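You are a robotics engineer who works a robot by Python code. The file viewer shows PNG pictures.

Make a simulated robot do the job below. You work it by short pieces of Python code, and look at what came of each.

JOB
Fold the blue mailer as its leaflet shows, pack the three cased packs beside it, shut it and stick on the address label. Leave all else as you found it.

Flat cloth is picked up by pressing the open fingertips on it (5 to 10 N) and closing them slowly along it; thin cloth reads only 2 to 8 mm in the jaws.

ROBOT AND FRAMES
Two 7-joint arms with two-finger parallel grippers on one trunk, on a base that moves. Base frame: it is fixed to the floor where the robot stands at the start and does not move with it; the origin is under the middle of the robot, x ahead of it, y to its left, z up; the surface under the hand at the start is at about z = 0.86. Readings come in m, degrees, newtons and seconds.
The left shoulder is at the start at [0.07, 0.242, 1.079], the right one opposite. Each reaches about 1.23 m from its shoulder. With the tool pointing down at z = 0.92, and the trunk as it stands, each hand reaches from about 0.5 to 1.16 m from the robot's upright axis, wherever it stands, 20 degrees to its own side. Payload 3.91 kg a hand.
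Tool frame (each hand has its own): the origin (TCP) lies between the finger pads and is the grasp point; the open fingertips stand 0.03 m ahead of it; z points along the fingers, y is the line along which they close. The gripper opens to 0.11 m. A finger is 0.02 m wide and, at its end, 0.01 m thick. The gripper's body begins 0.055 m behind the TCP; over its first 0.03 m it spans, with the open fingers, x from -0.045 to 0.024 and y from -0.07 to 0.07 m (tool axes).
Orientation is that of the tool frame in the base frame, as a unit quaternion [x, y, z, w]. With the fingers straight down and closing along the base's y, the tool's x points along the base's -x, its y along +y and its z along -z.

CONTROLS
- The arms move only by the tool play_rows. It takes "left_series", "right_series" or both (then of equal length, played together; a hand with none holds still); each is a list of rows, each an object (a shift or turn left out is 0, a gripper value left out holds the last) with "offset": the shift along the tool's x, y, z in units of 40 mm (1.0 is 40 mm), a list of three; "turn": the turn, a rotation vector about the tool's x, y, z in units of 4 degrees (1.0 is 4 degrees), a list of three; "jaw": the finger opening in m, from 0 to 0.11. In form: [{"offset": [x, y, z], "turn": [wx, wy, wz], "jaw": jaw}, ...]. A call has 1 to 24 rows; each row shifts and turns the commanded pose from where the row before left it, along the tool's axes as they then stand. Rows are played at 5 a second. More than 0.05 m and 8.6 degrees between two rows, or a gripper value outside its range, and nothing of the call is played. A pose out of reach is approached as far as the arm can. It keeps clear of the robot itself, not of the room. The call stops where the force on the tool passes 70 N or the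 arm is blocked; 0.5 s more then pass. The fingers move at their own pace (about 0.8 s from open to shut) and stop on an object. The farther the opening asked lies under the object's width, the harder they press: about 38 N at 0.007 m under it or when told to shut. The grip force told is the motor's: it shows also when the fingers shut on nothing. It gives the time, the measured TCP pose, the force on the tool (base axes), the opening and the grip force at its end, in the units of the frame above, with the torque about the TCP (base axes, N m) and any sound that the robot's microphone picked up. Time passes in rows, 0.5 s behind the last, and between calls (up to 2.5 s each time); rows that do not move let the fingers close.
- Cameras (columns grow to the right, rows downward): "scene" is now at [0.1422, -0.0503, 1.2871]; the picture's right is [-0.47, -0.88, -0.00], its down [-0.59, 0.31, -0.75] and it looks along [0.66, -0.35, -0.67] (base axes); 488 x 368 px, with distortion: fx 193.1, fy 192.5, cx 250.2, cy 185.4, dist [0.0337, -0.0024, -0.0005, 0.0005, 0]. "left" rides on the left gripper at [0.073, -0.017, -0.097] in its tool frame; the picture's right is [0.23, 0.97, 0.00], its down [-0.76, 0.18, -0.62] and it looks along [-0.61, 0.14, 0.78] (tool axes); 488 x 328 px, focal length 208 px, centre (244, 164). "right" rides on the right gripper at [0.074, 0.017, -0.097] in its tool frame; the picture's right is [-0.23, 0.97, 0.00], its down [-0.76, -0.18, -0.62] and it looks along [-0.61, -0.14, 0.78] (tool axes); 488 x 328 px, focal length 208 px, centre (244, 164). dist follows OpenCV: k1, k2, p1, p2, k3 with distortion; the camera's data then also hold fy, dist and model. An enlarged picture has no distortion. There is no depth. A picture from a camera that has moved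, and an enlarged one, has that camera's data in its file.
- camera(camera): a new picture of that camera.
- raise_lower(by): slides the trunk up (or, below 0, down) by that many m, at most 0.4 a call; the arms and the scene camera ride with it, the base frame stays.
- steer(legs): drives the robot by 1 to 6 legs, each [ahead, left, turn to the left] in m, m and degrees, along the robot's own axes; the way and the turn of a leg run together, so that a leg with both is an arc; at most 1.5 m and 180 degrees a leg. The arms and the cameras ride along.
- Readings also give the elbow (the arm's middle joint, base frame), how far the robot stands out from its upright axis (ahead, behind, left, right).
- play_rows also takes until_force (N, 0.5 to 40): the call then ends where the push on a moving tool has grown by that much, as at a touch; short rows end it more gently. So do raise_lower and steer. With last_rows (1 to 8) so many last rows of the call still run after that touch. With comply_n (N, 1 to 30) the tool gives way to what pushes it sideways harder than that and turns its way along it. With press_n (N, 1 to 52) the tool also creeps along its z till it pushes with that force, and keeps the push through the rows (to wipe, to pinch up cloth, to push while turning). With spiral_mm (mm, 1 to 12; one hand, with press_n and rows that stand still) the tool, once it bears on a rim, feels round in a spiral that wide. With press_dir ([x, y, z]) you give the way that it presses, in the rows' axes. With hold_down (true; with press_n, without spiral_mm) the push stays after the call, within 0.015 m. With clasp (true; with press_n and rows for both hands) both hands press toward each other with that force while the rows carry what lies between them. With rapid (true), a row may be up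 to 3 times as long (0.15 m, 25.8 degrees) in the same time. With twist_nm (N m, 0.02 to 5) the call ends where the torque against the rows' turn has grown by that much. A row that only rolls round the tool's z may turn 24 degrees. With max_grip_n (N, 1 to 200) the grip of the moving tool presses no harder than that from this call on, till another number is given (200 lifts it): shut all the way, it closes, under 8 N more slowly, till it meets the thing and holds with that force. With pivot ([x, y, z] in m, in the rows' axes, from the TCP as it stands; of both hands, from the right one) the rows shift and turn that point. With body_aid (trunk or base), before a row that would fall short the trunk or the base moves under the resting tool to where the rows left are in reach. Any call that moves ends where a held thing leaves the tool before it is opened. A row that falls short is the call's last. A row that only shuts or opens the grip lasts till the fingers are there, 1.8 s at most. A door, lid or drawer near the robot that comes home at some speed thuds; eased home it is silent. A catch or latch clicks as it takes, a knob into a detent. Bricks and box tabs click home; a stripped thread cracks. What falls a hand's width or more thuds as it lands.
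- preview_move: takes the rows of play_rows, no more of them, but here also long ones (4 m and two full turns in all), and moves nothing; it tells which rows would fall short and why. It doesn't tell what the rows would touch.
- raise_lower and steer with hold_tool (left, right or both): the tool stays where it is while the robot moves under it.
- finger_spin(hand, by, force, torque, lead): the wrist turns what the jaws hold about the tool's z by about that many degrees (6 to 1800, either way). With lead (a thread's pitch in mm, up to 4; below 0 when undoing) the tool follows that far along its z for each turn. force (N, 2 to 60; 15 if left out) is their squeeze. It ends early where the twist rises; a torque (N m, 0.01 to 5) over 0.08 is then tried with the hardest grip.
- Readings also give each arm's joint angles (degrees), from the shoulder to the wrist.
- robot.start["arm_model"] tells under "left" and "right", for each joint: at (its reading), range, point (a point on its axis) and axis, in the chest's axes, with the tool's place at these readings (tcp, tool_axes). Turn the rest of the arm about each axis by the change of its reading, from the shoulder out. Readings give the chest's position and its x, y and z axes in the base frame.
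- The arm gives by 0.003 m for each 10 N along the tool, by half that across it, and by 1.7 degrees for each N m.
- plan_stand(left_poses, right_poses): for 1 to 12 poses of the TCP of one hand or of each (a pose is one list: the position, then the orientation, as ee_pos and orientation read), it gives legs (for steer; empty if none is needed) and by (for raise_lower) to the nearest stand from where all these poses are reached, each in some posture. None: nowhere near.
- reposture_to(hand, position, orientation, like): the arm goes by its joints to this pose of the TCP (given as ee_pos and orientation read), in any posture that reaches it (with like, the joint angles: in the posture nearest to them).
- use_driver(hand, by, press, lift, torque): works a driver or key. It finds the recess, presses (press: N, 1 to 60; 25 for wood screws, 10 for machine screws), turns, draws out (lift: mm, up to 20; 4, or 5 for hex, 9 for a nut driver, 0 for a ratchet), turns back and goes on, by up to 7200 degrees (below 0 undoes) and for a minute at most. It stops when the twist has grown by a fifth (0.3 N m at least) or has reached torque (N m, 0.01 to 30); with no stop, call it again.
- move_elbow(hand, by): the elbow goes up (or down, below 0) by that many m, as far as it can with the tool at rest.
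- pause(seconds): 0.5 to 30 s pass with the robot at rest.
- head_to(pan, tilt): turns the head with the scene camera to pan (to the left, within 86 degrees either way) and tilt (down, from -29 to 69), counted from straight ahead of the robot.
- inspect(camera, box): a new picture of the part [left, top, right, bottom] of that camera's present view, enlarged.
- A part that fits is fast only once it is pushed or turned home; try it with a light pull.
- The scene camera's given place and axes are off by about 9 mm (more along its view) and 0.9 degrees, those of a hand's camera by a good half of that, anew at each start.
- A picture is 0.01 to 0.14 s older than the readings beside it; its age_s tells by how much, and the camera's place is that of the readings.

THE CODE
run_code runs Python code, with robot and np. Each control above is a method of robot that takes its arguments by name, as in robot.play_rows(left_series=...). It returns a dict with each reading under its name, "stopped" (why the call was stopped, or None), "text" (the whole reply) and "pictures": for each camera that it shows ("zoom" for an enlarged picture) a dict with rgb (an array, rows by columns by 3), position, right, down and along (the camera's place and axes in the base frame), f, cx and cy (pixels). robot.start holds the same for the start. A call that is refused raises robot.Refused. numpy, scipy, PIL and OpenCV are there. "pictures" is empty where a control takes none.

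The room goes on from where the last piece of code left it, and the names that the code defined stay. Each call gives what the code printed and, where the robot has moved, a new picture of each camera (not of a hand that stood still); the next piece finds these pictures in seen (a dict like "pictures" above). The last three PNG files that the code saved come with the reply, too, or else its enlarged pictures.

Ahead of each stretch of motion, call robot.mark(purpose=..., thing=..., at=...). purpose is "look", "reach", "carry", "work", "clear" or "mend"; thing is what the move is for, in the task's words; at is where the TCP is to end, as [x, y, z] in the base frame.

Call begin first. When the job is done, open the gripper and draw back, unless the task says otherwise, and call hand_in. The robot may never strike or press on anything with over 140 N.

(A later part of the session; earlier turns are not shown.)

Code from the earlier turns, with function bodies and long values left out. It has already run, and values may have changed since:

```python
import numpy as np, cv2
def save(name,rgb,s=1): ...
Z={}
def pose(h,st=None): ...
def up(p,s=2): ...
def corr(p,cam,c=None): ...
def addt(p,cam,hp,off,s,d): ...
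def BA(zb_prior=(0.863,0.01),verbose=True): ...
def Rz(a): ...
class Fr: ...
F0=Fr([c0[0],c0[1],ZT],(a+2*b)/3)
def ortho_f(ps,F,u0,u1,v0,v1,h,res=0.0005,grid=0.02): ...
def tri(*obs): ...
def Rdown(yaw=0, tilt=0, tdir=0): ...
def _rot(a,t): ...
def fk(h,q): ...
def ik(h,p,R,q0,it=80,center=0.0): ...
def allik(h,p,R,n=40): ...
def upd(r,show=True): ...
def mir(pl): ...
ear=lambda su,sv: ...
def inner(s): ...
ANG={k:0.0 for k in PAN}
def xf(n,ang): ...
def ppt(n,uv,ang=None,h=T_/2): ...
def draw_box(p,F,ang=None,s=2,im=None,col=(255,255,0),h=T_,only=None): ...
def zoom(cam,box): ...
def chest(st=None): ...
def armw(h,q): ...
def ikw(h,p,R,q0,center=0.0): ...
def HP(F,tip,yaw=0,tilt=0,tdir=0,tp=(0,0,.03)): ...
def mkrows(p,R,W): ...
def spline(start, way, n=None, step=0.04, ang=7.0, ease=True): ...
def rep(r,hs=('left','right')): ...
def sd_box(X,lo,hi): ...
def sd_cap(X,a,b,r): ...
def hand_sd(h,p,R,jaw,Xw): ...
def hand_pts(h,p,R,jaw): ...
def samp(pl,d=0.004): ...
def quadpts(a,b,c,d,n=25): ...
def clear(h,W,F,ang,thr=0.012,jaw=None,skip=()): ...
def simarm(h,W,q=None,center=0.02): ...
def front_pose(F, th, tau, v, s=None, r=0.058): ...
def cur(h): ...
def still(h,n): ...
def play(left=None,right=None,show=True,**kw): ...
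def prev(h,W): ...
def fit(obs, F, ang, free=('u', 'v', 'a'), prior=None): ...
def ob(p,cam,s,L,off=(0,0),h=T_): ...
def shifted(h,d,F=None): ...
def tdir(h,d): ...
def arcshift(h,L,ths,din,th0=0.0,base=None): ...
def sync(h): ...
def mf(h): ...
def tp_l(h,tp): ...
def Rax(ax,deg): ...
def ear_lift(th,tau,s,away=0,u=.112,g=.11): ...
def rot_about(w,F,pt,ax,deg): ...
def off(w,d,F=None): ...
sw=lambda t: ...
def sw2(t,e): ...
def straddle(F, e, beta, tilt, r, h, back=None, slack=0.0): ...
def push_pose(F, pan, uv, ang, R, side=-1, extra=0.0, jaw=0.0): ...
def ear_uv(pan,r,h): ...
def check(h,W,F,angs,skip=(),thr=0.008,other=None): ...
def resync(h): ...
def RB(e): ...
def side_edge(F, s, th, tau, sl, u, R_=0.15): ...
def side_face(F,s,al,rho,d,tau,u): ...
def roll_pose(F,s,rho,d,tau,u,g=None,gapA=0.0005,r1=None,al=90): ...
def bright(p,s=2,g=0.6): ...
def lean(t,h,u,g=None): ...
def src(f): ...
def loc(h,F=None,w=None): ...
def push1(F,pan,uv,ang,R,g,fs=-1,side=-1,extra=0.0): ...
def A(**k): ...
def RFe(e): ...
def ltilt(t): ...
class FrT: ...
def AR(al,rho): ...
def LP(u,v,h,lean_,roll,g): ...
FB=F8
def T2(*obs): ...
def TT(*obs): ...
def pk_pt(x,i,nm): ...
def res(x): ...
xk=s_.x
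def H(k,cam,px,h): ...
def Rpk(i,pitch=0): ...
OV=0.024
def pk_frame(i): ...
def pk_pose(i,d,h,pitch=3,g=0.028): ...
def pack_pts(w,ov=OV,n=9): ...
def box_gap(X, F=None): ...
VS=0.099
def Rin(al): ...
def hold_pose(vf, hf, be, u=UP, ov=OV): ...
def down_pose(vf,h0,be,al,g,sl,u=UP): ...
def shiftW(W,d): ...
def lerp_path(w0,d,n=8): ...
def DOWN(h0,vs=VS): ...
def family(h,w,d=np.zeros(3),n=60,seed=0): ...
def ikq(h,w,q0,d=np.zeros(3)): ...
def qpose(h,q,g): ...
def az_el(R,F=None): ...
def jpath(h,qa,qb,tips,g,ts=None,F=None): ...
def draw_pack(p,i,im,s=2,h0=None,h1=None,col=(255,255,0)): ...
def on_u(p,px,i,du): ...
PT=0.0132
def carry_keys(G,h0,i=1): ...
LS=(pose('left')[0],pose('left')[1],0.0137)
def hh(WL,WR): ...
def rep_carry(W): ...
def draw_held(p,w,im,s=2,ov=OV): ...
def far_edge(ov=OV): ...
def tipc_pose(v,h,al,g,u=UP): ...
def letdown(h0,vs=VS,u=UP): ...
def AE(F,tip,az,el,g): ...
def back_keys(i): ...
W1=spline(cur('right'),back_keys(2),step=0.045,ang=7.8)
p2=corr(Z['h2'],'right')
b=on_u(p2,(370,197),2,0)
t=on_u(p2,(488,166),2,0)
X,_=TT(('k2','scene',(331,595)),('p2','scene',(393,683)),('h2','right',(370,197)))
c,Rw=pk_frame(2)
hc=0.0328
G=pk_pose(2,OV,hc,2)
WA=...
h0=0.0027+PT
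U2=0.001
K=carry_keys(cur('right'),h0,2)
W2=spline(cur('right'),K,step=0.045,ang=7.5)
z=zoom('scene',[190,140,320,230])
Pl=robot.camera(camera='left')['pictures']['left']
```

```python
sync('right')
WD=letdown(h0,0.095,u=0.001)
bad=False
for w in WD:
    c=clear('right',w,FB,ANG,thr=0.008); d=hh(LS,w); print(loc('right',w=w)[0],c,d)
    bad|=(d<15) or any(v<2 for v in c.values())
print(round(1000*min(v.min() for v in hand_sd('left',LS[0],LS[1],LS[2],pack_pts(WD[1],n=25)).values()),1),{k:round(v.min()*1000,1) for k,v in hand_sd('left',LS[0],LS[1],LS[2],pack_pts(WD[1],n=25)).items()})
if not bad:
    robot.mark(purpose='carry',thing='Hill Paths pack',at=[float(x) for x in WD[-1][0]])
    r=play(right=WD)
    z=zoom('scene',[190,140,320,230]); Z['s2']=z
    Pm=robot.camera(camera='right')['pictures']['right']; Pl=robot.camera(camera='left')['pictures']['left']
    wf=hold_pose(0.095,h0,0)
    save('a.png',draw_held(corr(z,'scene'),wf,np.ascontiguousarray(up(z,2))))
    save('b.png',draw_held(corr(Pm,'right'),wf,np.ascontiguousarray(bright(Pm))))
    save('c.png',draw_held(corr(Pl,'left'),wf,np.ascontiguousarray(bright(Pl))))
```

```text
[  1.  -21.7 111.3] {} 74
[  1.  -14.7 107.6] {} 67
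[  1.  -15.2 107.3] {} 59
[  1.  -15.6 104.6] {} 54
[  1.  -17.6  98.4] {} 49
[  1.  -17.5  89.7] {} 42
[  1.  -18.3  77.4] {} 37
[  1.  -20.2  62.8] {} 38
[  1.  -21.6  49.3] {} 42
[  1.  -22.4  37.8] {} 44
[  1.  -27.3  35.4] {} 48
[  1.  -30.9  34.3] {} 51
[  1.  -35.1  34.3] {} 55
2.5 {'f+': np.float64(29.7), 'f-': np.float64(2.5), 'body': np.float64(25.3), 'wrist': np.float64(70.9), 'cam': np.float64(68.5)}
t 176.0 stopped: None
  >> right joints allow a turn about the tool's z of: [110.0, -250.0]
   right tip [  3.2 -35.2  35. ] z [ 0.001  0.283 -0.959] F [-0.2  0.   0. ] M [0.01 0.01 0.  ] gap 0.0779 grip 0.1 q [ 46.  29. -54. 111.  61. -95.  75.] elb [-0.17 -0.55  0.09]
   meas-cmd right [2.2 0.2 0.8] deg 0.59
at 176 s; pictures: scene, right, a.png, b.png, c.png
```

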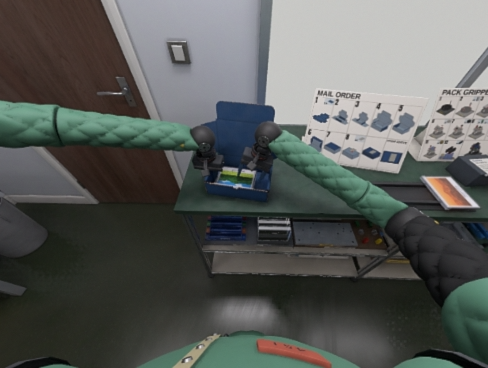

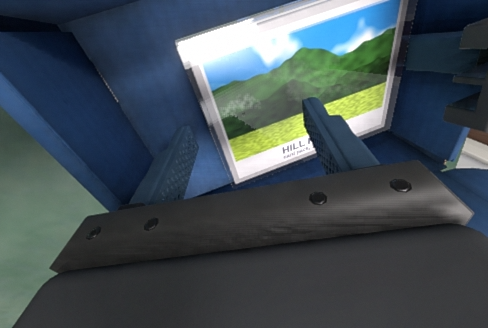

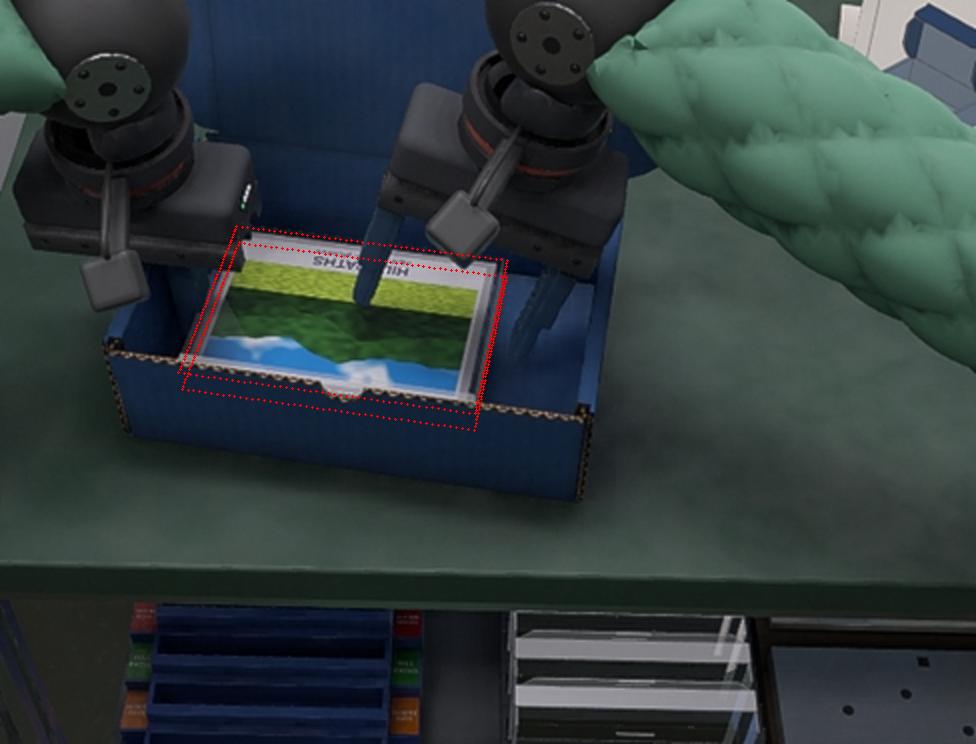

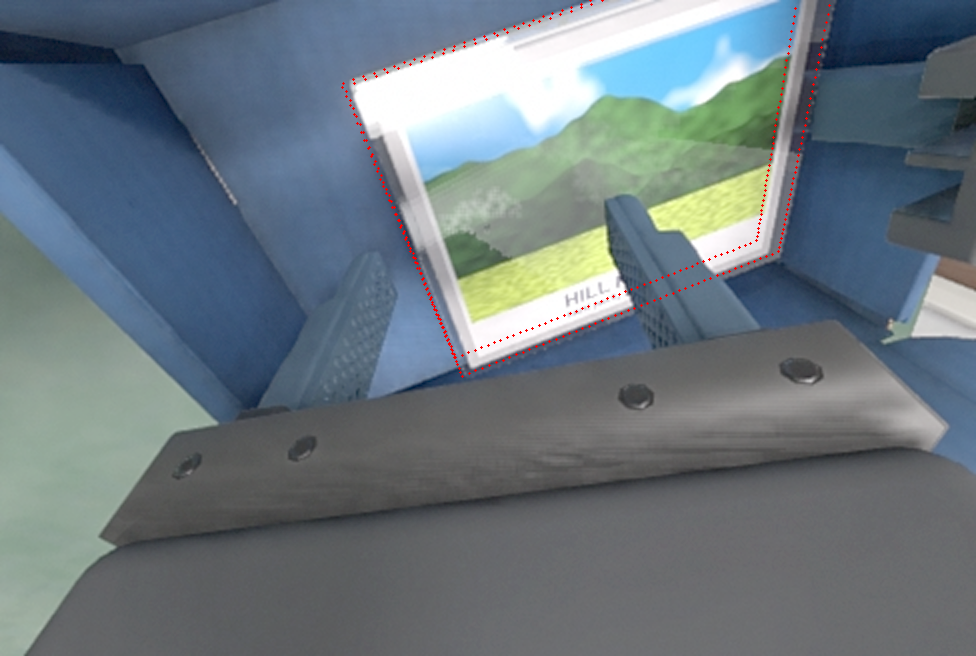

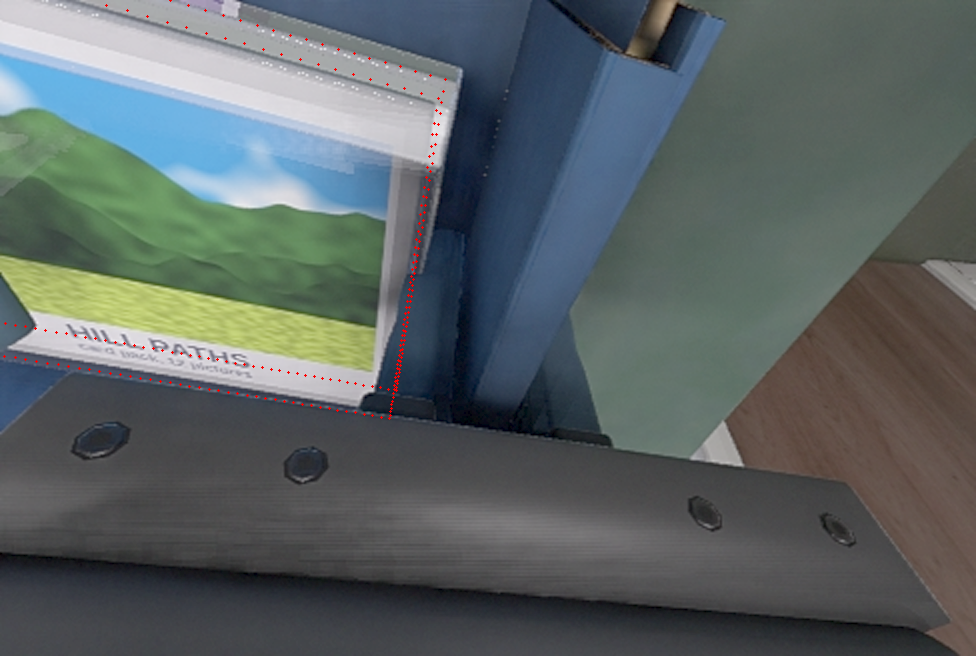

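```python
sync('right')
K=back_keys(3); K[-1]=pk_pose(3,-0.019,0.0285,2)
W1=spline(cur('right'),K,step=0.047,ang=7.8); print(len(W1))
bad=False
for w in W1:
    c=clear('right',w,FB,ANG,thr=0.012); print(loc('right',F0,w)[0],c,end='; '); bad|=any(v<5 for v in c.values())
txt=prev('right',W1)
if not bad and len(W1)<=24:
    robot.mark(purpose='reach',thing='Desert Days pack',at=[float(x) for x in W1[-1][0]])
    r=play(right=W1)
    print(loc('right',F0))
    Z['h1']=zoom('right',[150,50,350,200]); Z['h2']=zoom('right',[160,0,280,110])
    save('a.png',draw_pack(corr(Z['h1'],'right'),3,np.ascontiguousarray(bright(Z['h1']))))
    save('b.png',draw_pack(corr(Z['h2'],'right'),3,np.ascontiguousarray(bright(Z['h2']))))
```

```text
23
[-58.5  32.9  60.2] {}; [-60.5  28.4  87.7] {}; [-66.7  17.5 105.3] {}; [-75.1  -2.  110. ] {}; [-88.3 -36.6 112.8] {}; [-104.1  -78.9  115.2] {}; [-119.7 -120.9  117.3] {}; [-132.6 -156.9  118.2] {}; [-145.3 -191.2  115.6] {}; [-157.8 -225.1  110.8] {}; [-169.4 -259.7  105.3] {}; [-179.2 -296.2  100.4] {}; [-187.2 -335.5   95.9] {}; [-194.1 -376.9   91.2] {}; [-199.9 -419.5   86.6] {}; [-204.7 -462.6   82. ] {}; [-208.5 -505.3   77.4] {}; [-211.2 -547.7   72.8] {}; [-212.9 -590.4   68.1] {}; [-214.1 -632.2   61.6] {}; [-214.8 -672.5   50.9] {}; [-214.9 -712.1   36. ] {}; [-214.7 -729.7   28.5] {}; right preview: every row is in reach
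t 182.0 stopped: None
  >> right joints allow a turn about the tool's z of: [190.0, -200.0]
   right tip [ -23.3 -814.1   36.2] z [ 0.986  0.162 -0.04 ] F [ 0.4  0.3 -0.1] M [ 0.01  0.02 -0.04] gap 0.029 grip 0.0 q [-29.  29.  43. 107. 108. -27.  23.] elb [-0.72 -0.69  0.  ]
   meas-cmd right [-1.9 -0.1  7.9] deg 0.86
(array([-216.6, -729.6,   36.2]), array([[ 0.007,  0.04 ,  0.999],
       [ 1.   ,  0.014, -0.007],
       [-0.014,  0.999, -0.04 ]]))
at 182 s; pictures: scene, right, a.png, b.png
```

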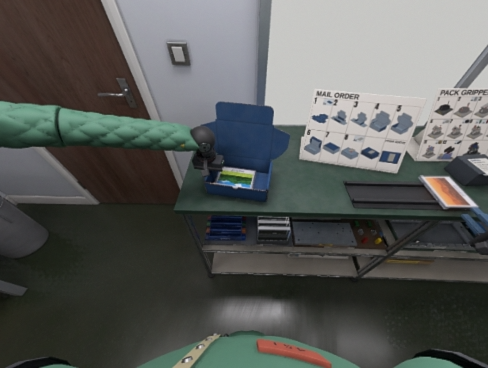

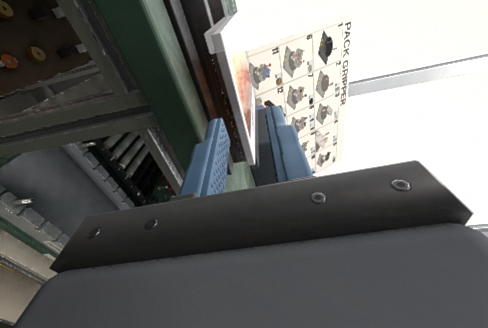

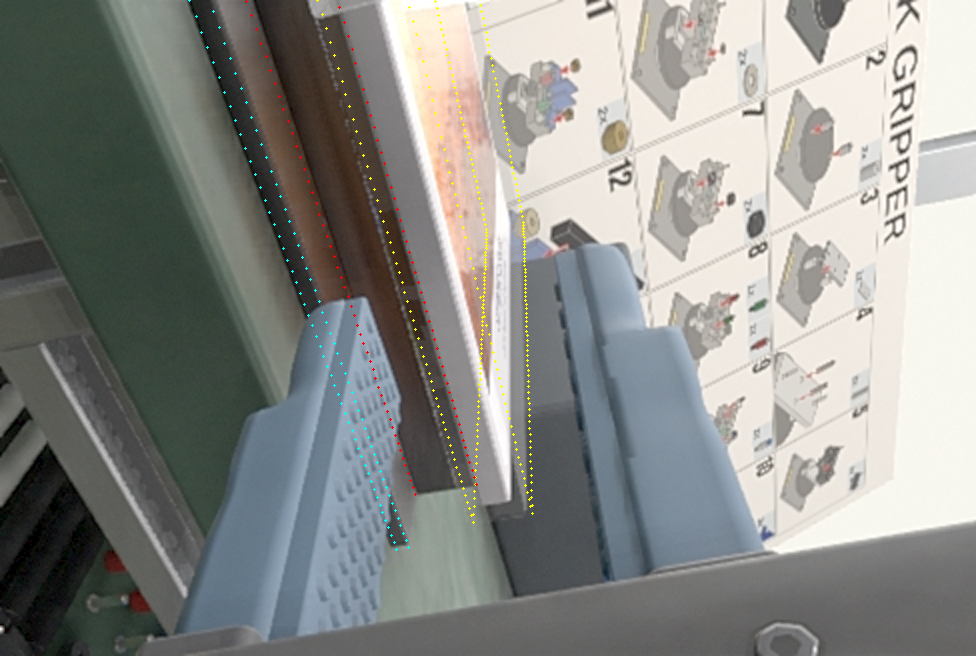

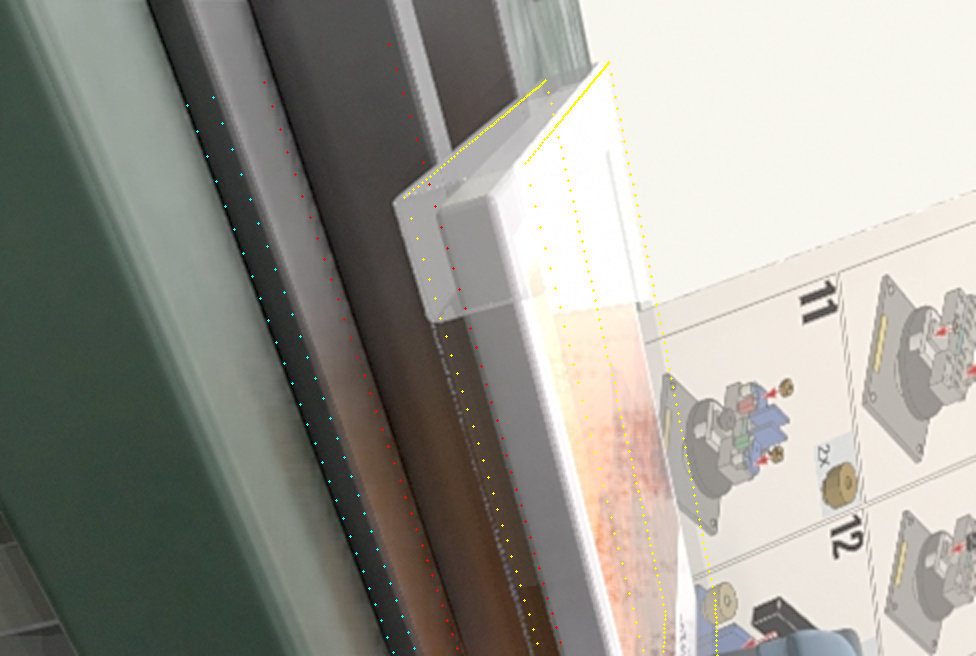

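```python
sync('right')
hc=0.0318
G=pk_pose(3,OV,hc,2)
WA=[pk_pose(3,-0.012,0.0335,2),pk_pose(3,-0.002,hc+0.0002,2),pk_pose(3,0.011,hc,2),pk_pose(3,0.021,hc,2),G,(G[0],G[1],0.0)]
robot.mark(purpose='reach',thing='Desert Days pack',at=[float(x) for x in G[0]])
r=play(right=WA)
print(loc('right',F0)[0])
Z['h3']=zoom('right',[150,20,350,170]); save('a.png',draw_held(corr(Z['h3'],'right'),pose('right'),np.ascontiguousarray(bright(Z['h3']))))
h0=0.0027+2*PT
K=carry_keys(cur('right'),h0,3); K[-1]=hold_pose(0.064,h0+0.021,35,u=0.002); K[-2]=hold_pose(0.028,h0+0.044,32,u=0.0); K[-3]=hold_pose(-0.025,0.104,27,u=-0.011)
W2=spline(cur('right'),K,step=0.047,ang=7.5); print(len(W2)); rep_carry(W2); prev('right',W2)
for w in W2[:12]:
    X=F0.l(pack_pts(w)); m=(X[:,1]>-0.64)&(X[:,1]<-0.19)
    if m.any(): print(round(1000*((0.006+(X[m,1]+0.622)*0.2228+X[m,2]*0.5)-X[m,0]).min()),end=' ')
```

```text
t 184.1 stopped: None
  >> right joints allow a turn about the tool's z of: [190.0, -200.0]
   right tip [  21.2 -808.6   32.5] z [ 0.986  0.16  -0.034] F [-0.2  0.2 -0.6] M [0.05 0.02 0.01] gap 0.0129 grip 37.9 q [-26.  32.  39. 104. 107. -24.  24.] elb [-0.68 -0.71 -0.  ]
   meas-cmd right [ 0.2 -1.6  0.7] deg 0.59
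[-171.8 -731.7   32.5]
22
[-174.5 -730.1   56.7] (0, 2, 0) {'f+:rack': 21.7, 'f-:rack': 11.8} {'R': 608, 'L': 843, 'F': 636, 'lid': 555, 'h': 45} 785 796
[-176.1 -704.9   82.7] (3, 3, 0) {} {'R': 576, 'L': 812, 'F': 609, 'lid': 524, 'h': 68} 769 763
[-178.1 -656.4   95.4] (6, 5, 0) {} {'R': 520, 'L': 757, 'F': 556, 'lid': 468, 'h': 77} 733 707
[-179.2 -612.5   99.5] (8, 6, 0) {} {'R': 472, 'L': 709, 'F': 508, 'lid': 421, 'h': 80} 698 658
[-180.  -565.   101.9] (11, 6, 0) {} {'R': 421, 'L': 658, 'F': 457, 'lid': 370, 'h': 81} 660 606
[-180.4 -516.7  103.4] (13, 7, 0) {} {'R': 370, 'L': 606, 'F': 404, 'lid': 318, 'h': 82} 621 554
[-179.8 -470.1  104.8] (15, 7, 0) {} {'R': 320, 'L': 556, 'F': 354, 'lid': 268, 'h': 82} 585 503
[-178.2 -427.7  106.6] (18, 7, 0) {} {'R': 274, 'L': 511, 'F': 308, 'lid': 224, 'h': 83} 550 457
[-175.3 -392.2  109.7] (20, 8, 0) {} {'R': 235, 'L': 472, 'F': 270, 'lid': 186, 'h': 85} 522 418
[-172.2 -362.7  115.3] (26, 10, 0) {} {'R': 198, 'L': 434, 'F': 230, 'lid': 152, 'h': 85} 494 379
[-169.1 -338.   124.7] (32, 12, -1) {} {'R': 166, 'L': 402, 'F': 194, 'lid': 129, 'h': 89} 469 347
[-165.6 -315.3  135.8] (39, 14, -1) {} {'R': 140, 'L': 374, 'F': 163, 'lid': 115, 'h': 95} 447 319
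[-161.3 -291.9  146.4] (45, 17, -1) {} {'R': 115, 'L': 348, 'F': 134, 'lid': 101, 'h': 101} 424 292
[-156.  -264.9  154.2] (52, 19, 0) {} {'R': 89, 'L': 320, 'F': 103, 'lid': 78, 'h': 105} 398 263
[-147.3 -231.6  159.3] (58, 20, 0) {} {'R': 59, 'L': 287, 'F': 71, 'lid': 43, 'h': 106} 364 229
[-134.2 -192.2  164.1] (63, 22, 0) {} {'R': 33, 'L': 249, 'F': 44, 'lid': 19, 'h': 107} 324 191
[-118.6 -149.5  168.1] (69, 24, 0) {} {'R': 31, 'L': 209, 'F': 38, 'lid': 22, 'h': 107} 281 151
[-103.  -106.4  170.5] (75, 25, 0) {} {'R': 47, 'L': 170, 'F': 35, 'lid': 26, 'h': 106} 238 112
[-89.2 -65.8 170.7] (80, 27, 0) {} {'R': 66, 'L': 134, 'F': 30, 'lid': 30, 'h': 103} 197 74
[-74.7 -28.3 157.1] (80, 31, 0) {} {'R': 70, 'L': 94, 'F': 19, 'lid': 22, 'h': 83} 155 38
[-64.1   9.6 140.5] (80, 34, 0) {} {'R': 77, 'L': 57, 'F': 22, 'lid': 18, 'h': 60} 113 16
[-60.8  26.8 132.6] (80, 35, 0) {} {'R': 80, 'L': 41, 'F': 22, 'lid': 18, 'h': 50} 95 15
right preview: every row is in reach
90 84 91 103 113 122 129 137 148 160
at 184 s; pictures: scene, right, a.png
```

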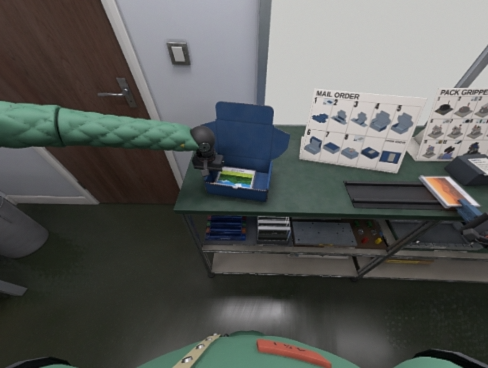

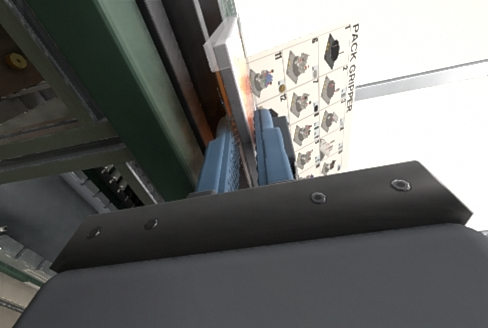

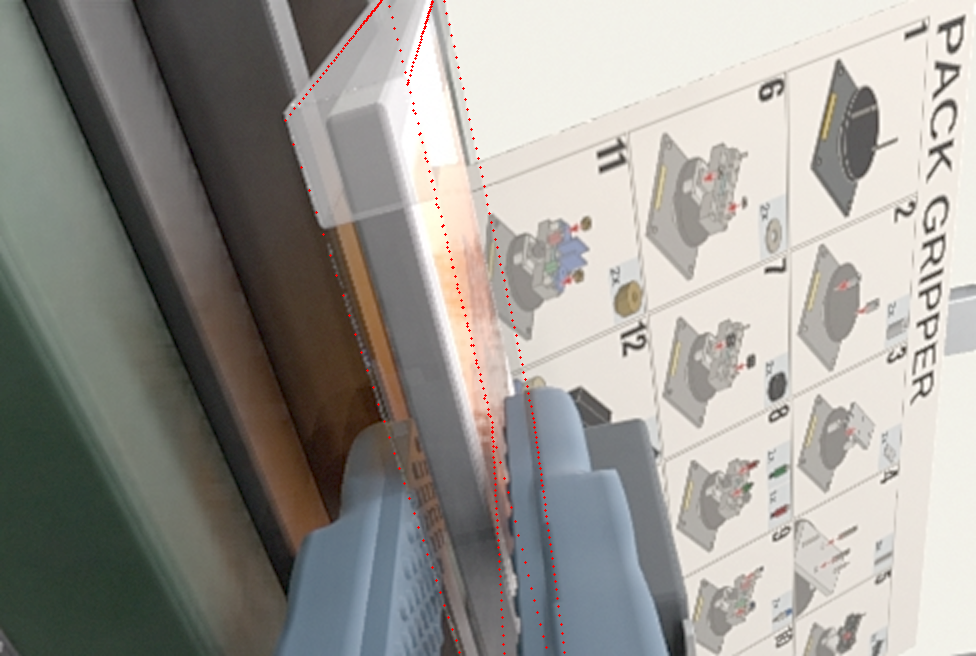

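```python
robot.mark(purpose='carry',thing='Desert Days pack',at=[float(x) for x in hold_pose(0.084,h0,38)[0]])
r=play(right=W2)
print(loc('right')[0],loc('left')[0],far_edge())
z=zoom('scene',[190,140,320,230]); Z['s1']=z
Pm=robot.camera(camera='right')['pictures']['right']; Pl=robot.camera(camera='left')['pictures']['left']
save('a.png',draw_held(corr(z,'scene'),pose('right'),np.ascontiguousarray(up(z,2))))
save('c.png',draw_held(corr(Pl,'left'),pose('right'),np.ascontiguousarray(bright(Pl))))
```

```text
t 189.6 stopped: None
  >> right joints allow a turn about the tool's z of: [130.0, -230.0]
   right tip [  3.4 -42.3 126.1] z [ 0.003  0.809 -0.588] F [-0.3  0.2 -1.7] M [-0.07  0.01 -0.02] gap 0.0129 grip 37.9 q [ 32.  33. -35. 117.  76. -70.  62.] elb [-0.25 -0.6   0.04]
   meas-cmd right [ 1.4  0.3 -6.1] deg 1.01
[  3.4 -42.3 126.1] [  0.9 115.3   4.3] [[-53.6  62.6  41.5]
 [ 61.4  62.5  42. ]]
at 190 s; pictures: scene, right, a.png, c.png
```

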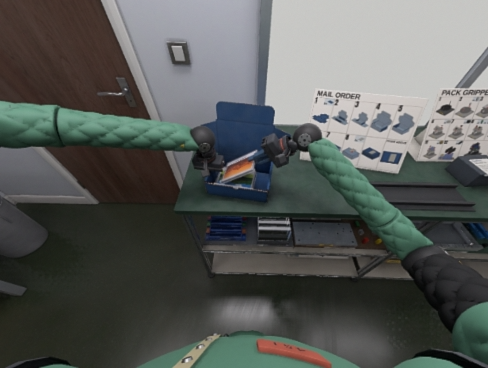

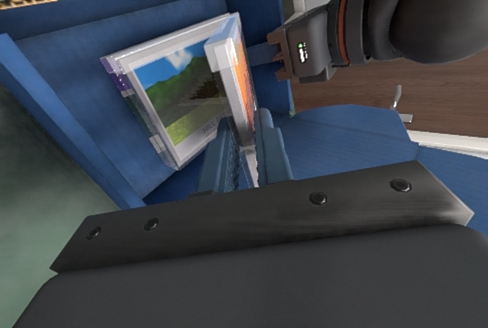

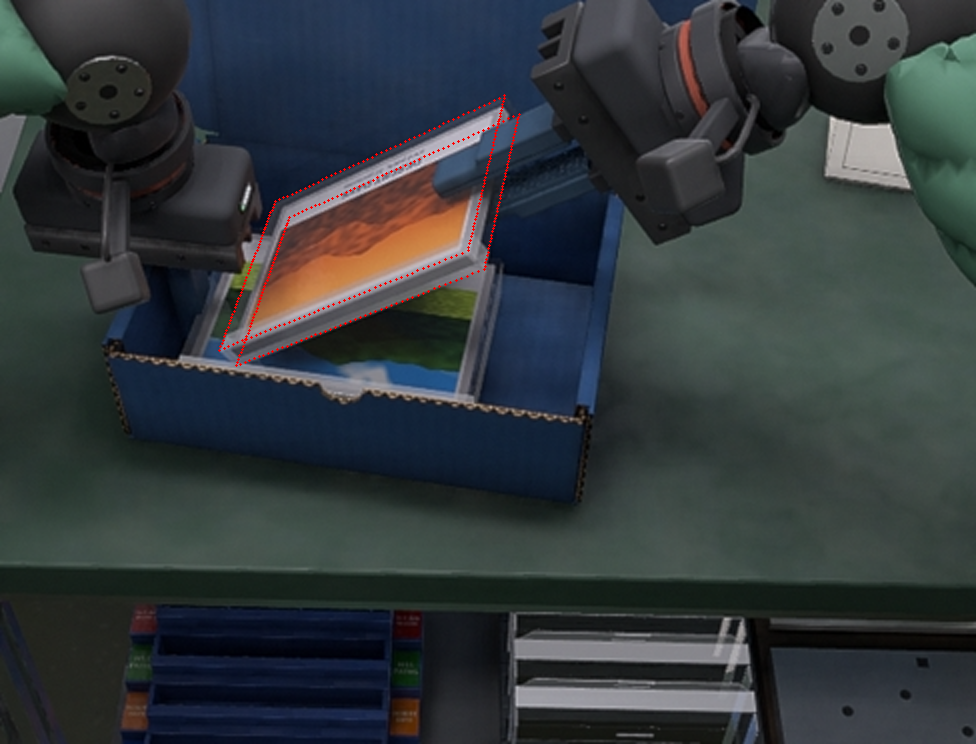

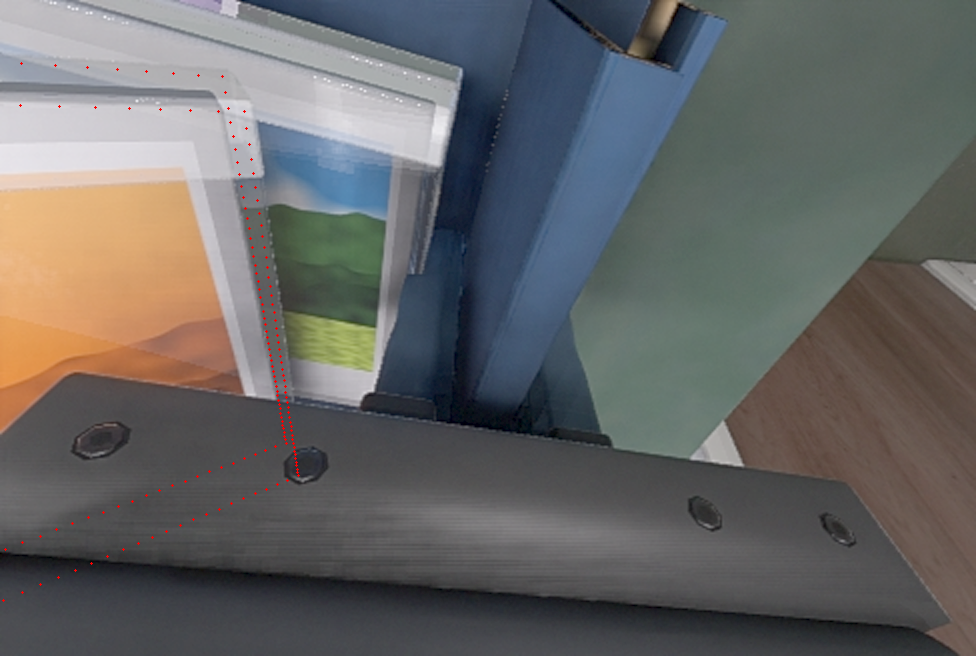

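```python
sync('right')
vs=0.0935; u=0.002
WD=letdown(h0,vs,u=u)
WD[:4]=[hold_pose(vs-0.020,h0+0.006,36,u=u),hold_pose(vs-0.0105,h0+0.0003,36,u=u),down_pose(vs-0.0105,h0,34.5,37,0.024,0.0235,u),down_pose(vs-0.009,h0,31.5,40.5,0.040,0.022,u)]
WD[4]=down_pose(vs-0.0075,h0,27.5,44.5,0.056,0.020,u)
bad=False
for w in WD:
    c=clear('right',w,FB,ANG,thr=0.008); d=hh(LS,w); print(loc('right',w=w)[0],c,d)
    bad|=(d<15) or any(v<2 for v in c.values())
print({k:round(v.min()*1000,1) for k,v in hand_sd('left',LS[0],LS[1],LS[2],pack_pts(WD[1],n=25)).items()})
if not bad:
    robot.mark(purpose='carry',thing='Desert Days pack',at=[float(x) for x in WD[-1][0]])
    r=play(right=WD)
    z=zoom('scene',[190,140,320,230]); Z['s2']=z
    Pm=robot.camera(camera='right')['pictures']['right']; Pl=robot.camera(camera='left')['pictures']['left']
    wf=hold_pose(0.094,h0,0)
    save('a.png',draw_held(corr(z,'scene'),wf,np.ascontiguousarray(up(z,2))))
    save('b.png',draw_held(corr(Pm,'right'),wf,np.ascontiguousarray(bright(Pm))))
    save('c.png',draw_held(corr(Pl,'left'),wf,np.ascontiguousarray(bright(Pl))))
```

```text
[  2.  -31.4 119.4] {} 84
[  2.  -21.9 113.7] {} 74
[  2.  -21.6 114.3] {} 67
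[  2.  -20.8 112.8] {} 60
[  2.  -20.6 108.2] {} 53
[  2.  -19.  102.9] {} 44
[  2.  -19.8  90.6] {} 39
[  2.  -21.7  76. ] {} 38
[  2.  -23.1  62.5] {} 39
[  2.  -23.9  51. ] {} 43
[  2.  -28.8  48.6] {} 47
[  2.  -32.4  47.5] {} 50
[  2.  -36.6  47.5] {} 53
{'f+': np.float64(31.6), 'f-': np.float64(4.4), 'body': np.float64(19.6), 'wrist': np.float64(64.9), 'cam': np.float64(63.9)}
t 192.5 stopped: None
  >> right joints allow a turn about the tool's z of: [110.0, -250.0]
   right tip [  2.8 -36.4  45.9] z [ 0.005  0.282 -0.959] F [-0.1 -0.  -0.2] M [0.   0.   0.01] gap 0.0774 grip 0.0 q [ 46.  29. -53. 112.  61. -96.  75.] elb [-0.17 -0.55  0.1 ]
   meas-cmd right [ 0.6  0.5 -1.5] deg 0.66
at 193 s; pictures: scene, right, a.png, b.png, c.png
```

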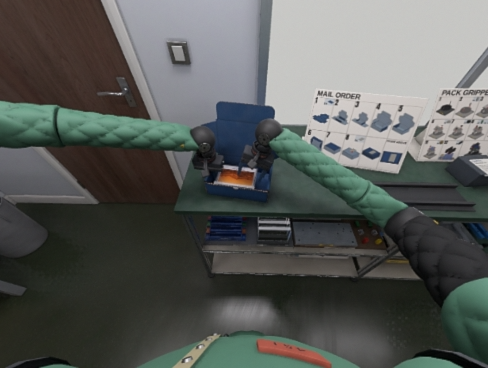

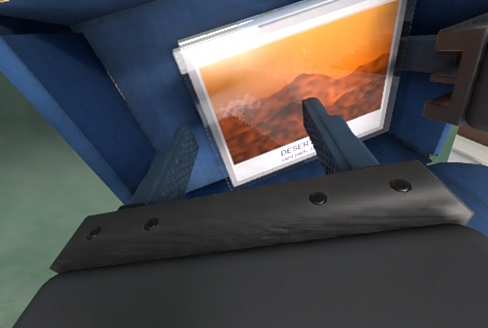

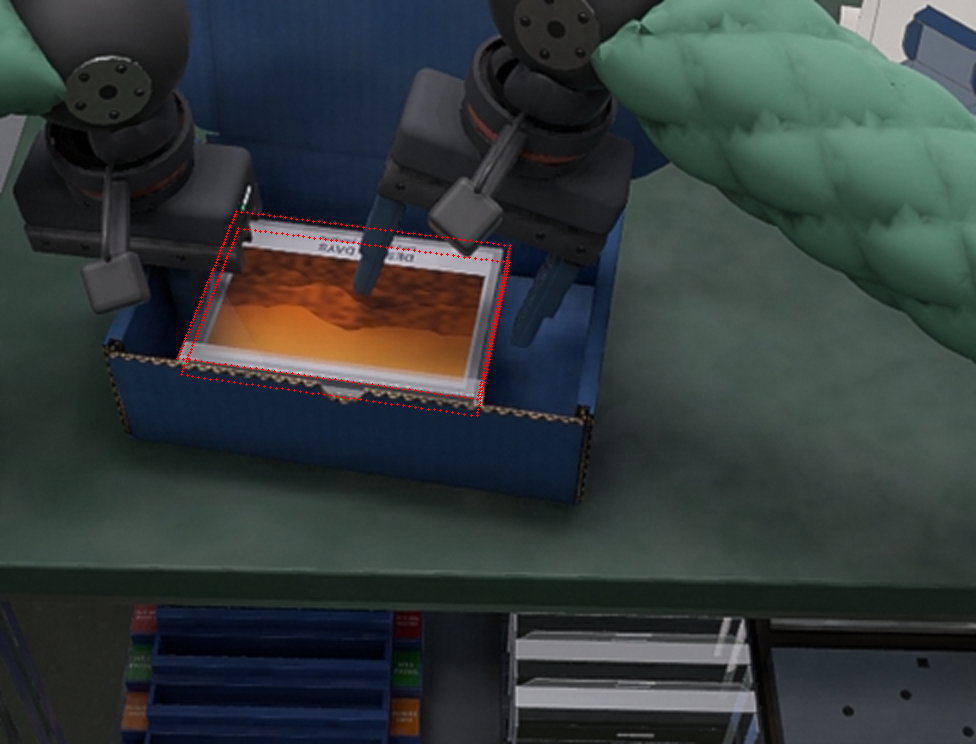

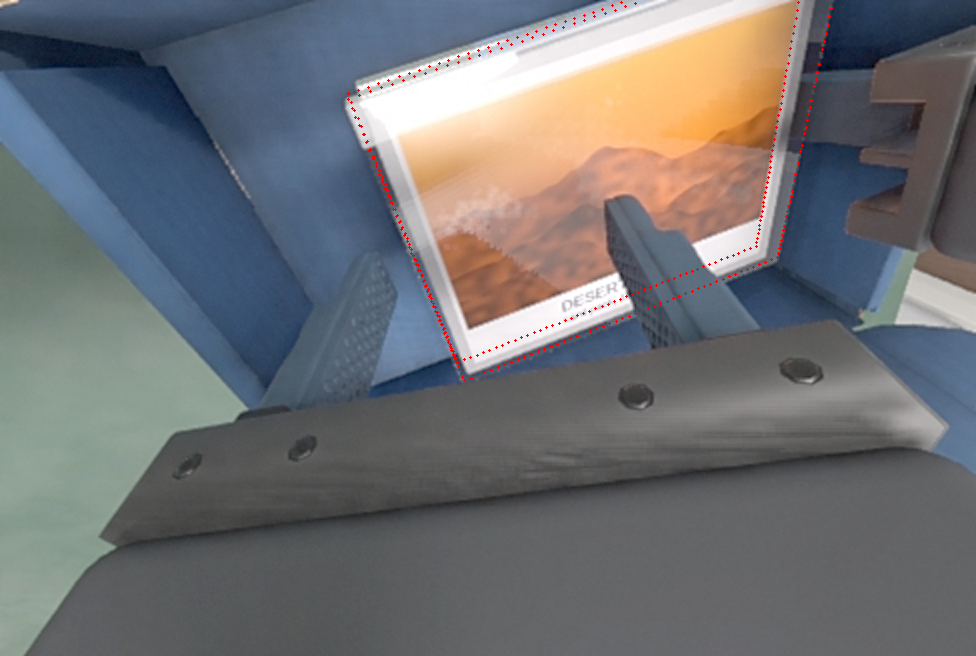

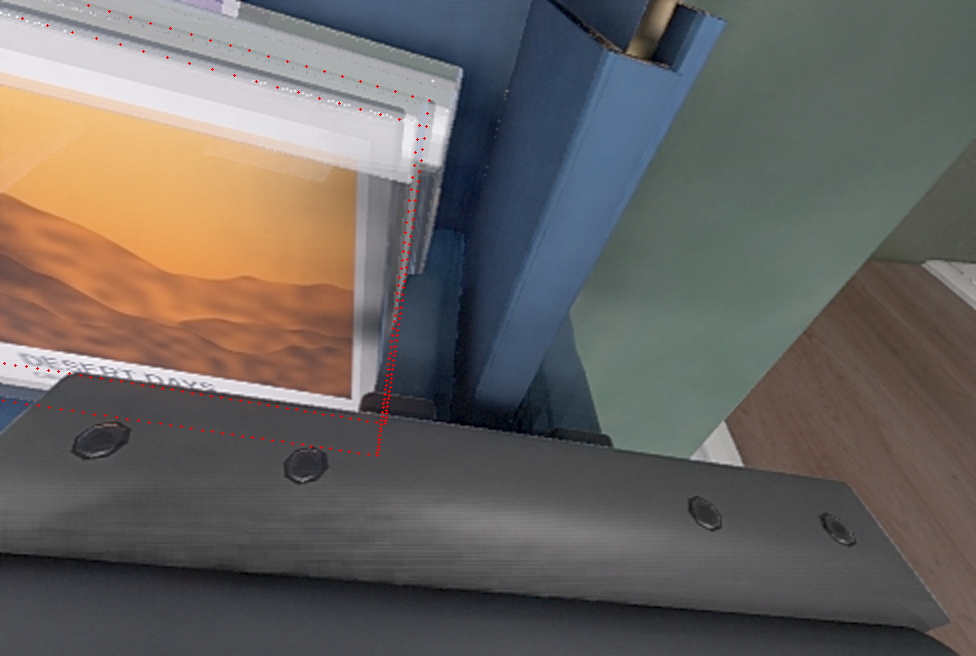

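```python
Z['ld']=zoom('scene',[185,90,305,205]); Z['lf2']=zoom('scene',[295,85,415,180])
save('a.png',draw_box(corr(Z['ld'],'scene'),FB,ANG,s=2,only=('lid','tuck','wL','wR','front','back')))
save('b.png',bright(Z['ld']))
for k in ('l1','l2','lA','lB','lC','lD','lE','sA','sB','sC','sD','sE'): print(k,np.round(Z[k]['position'],2),round(Z[k]['f']))
save('c.png',up(Z['lf2'],2))
```

```text
l1 [ 0.65 -0.16  1.25] 1127
l2 [ 0.65 -0.16  1.25] 1127
lA [ 0.65 -0.16  1.25] 568
lB [ 0.65 -0.16  1.25] 758
lC [ 0.65 -0.16  1.25] 505
lD [ 0.65 -0.16  1.25] 416
lE [ 0.65 -0.16  1.45] 454
sA [ 0.14 -0.05  1.29] 973
sB [ 0.14 -0.05  1.29] 1105
sC [ 0.14 -0.05  1.29] 1114
sD [ 0.14 -0.05  1.29] 632
sE [0.1  0.05 1.46] 466
at 193 s; pictures: a.png, b.png, c.png
```

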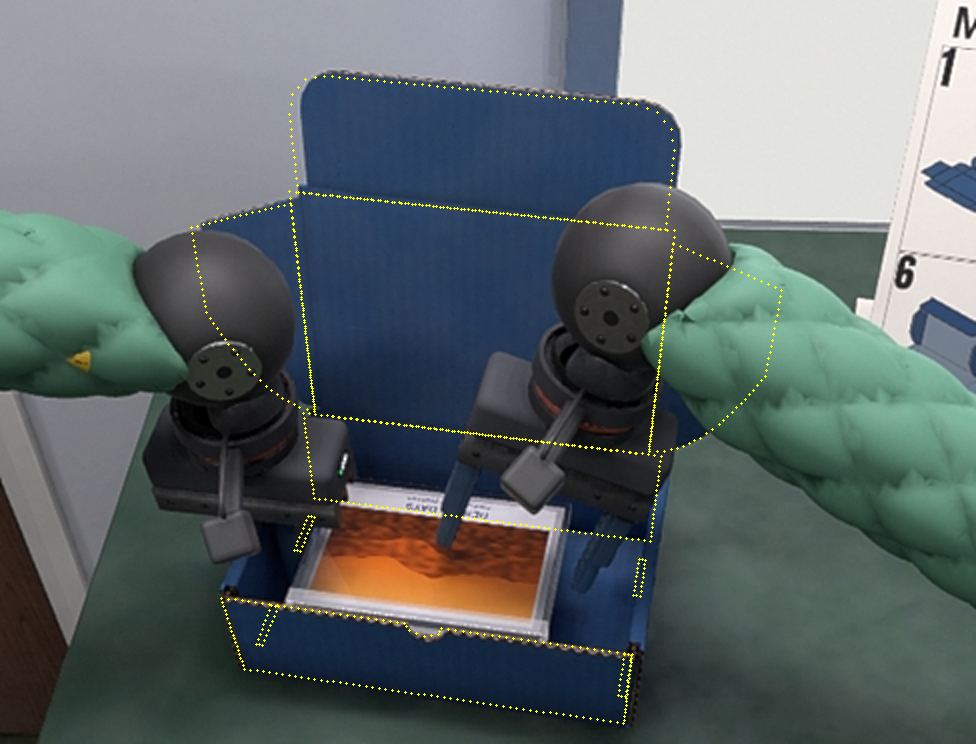

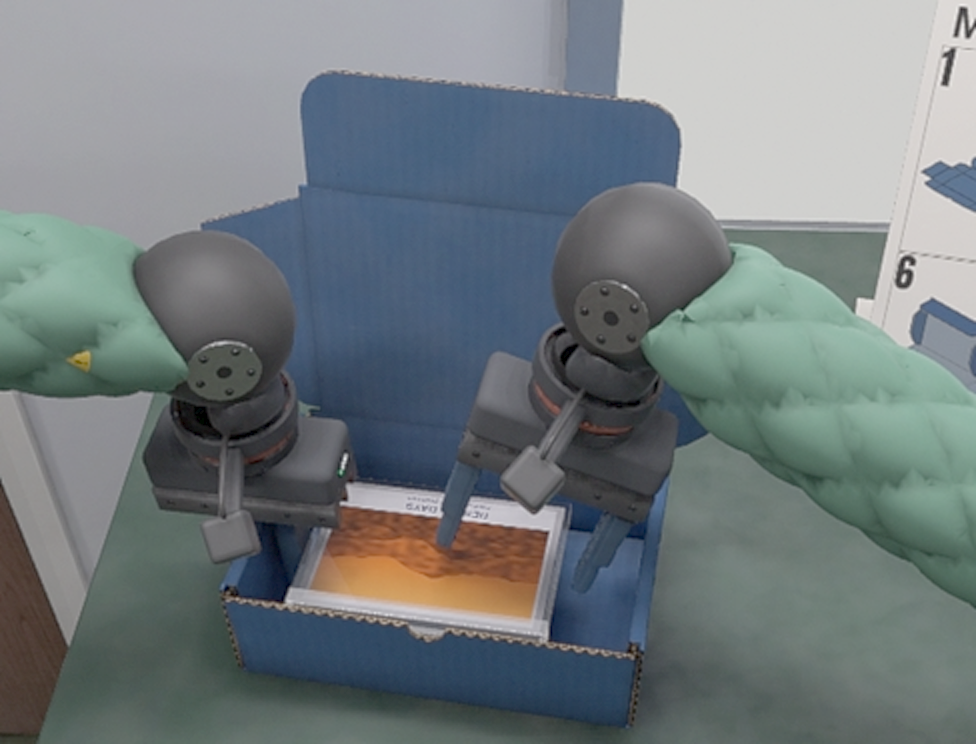

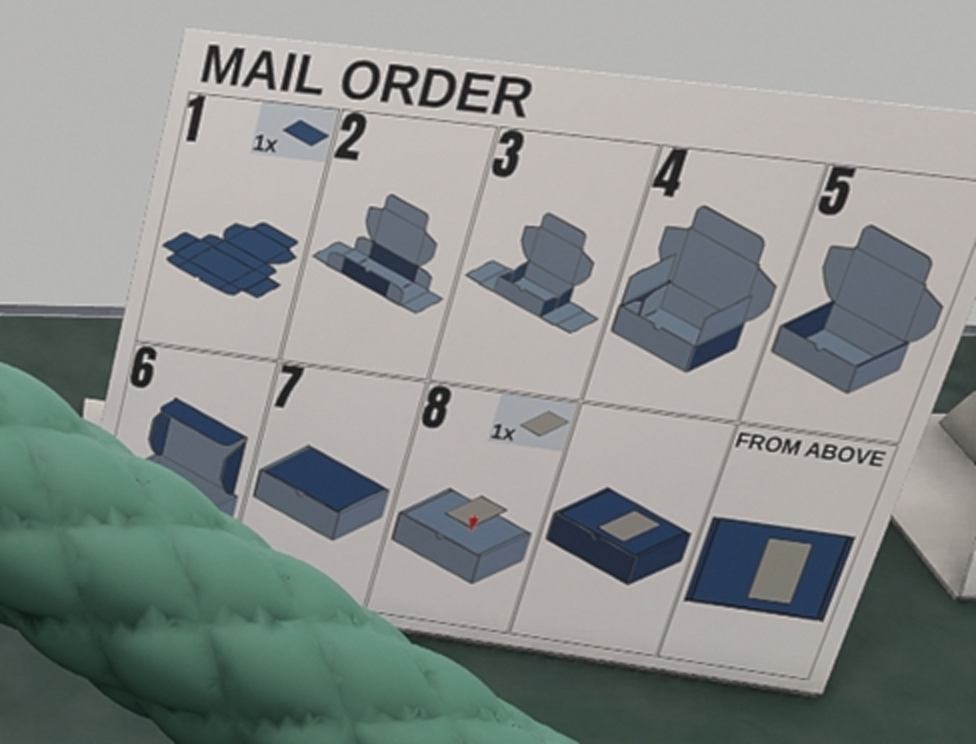

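```python
Z['ld1']=zoom('scene',[205,92,250,135]); Z['ld2']=zoom('scene',[200,165,290,210])
save('a.png',bright(Z['ld1'])); save('b.png',bright(Z['ld2']))
Pm=robot.camera(camera='right')['pictures']['right']; Pl=robot.camera(camera='left')['pictures']['left']
save('c.png',draw_box(corr(Pm,'right'),FB,ANG,s=2,only=('lid','wL','wR','front','back','iR','iL','tR','tL')))
```

```text
at 193 s; pictures: a.png, b.png, c.png
```

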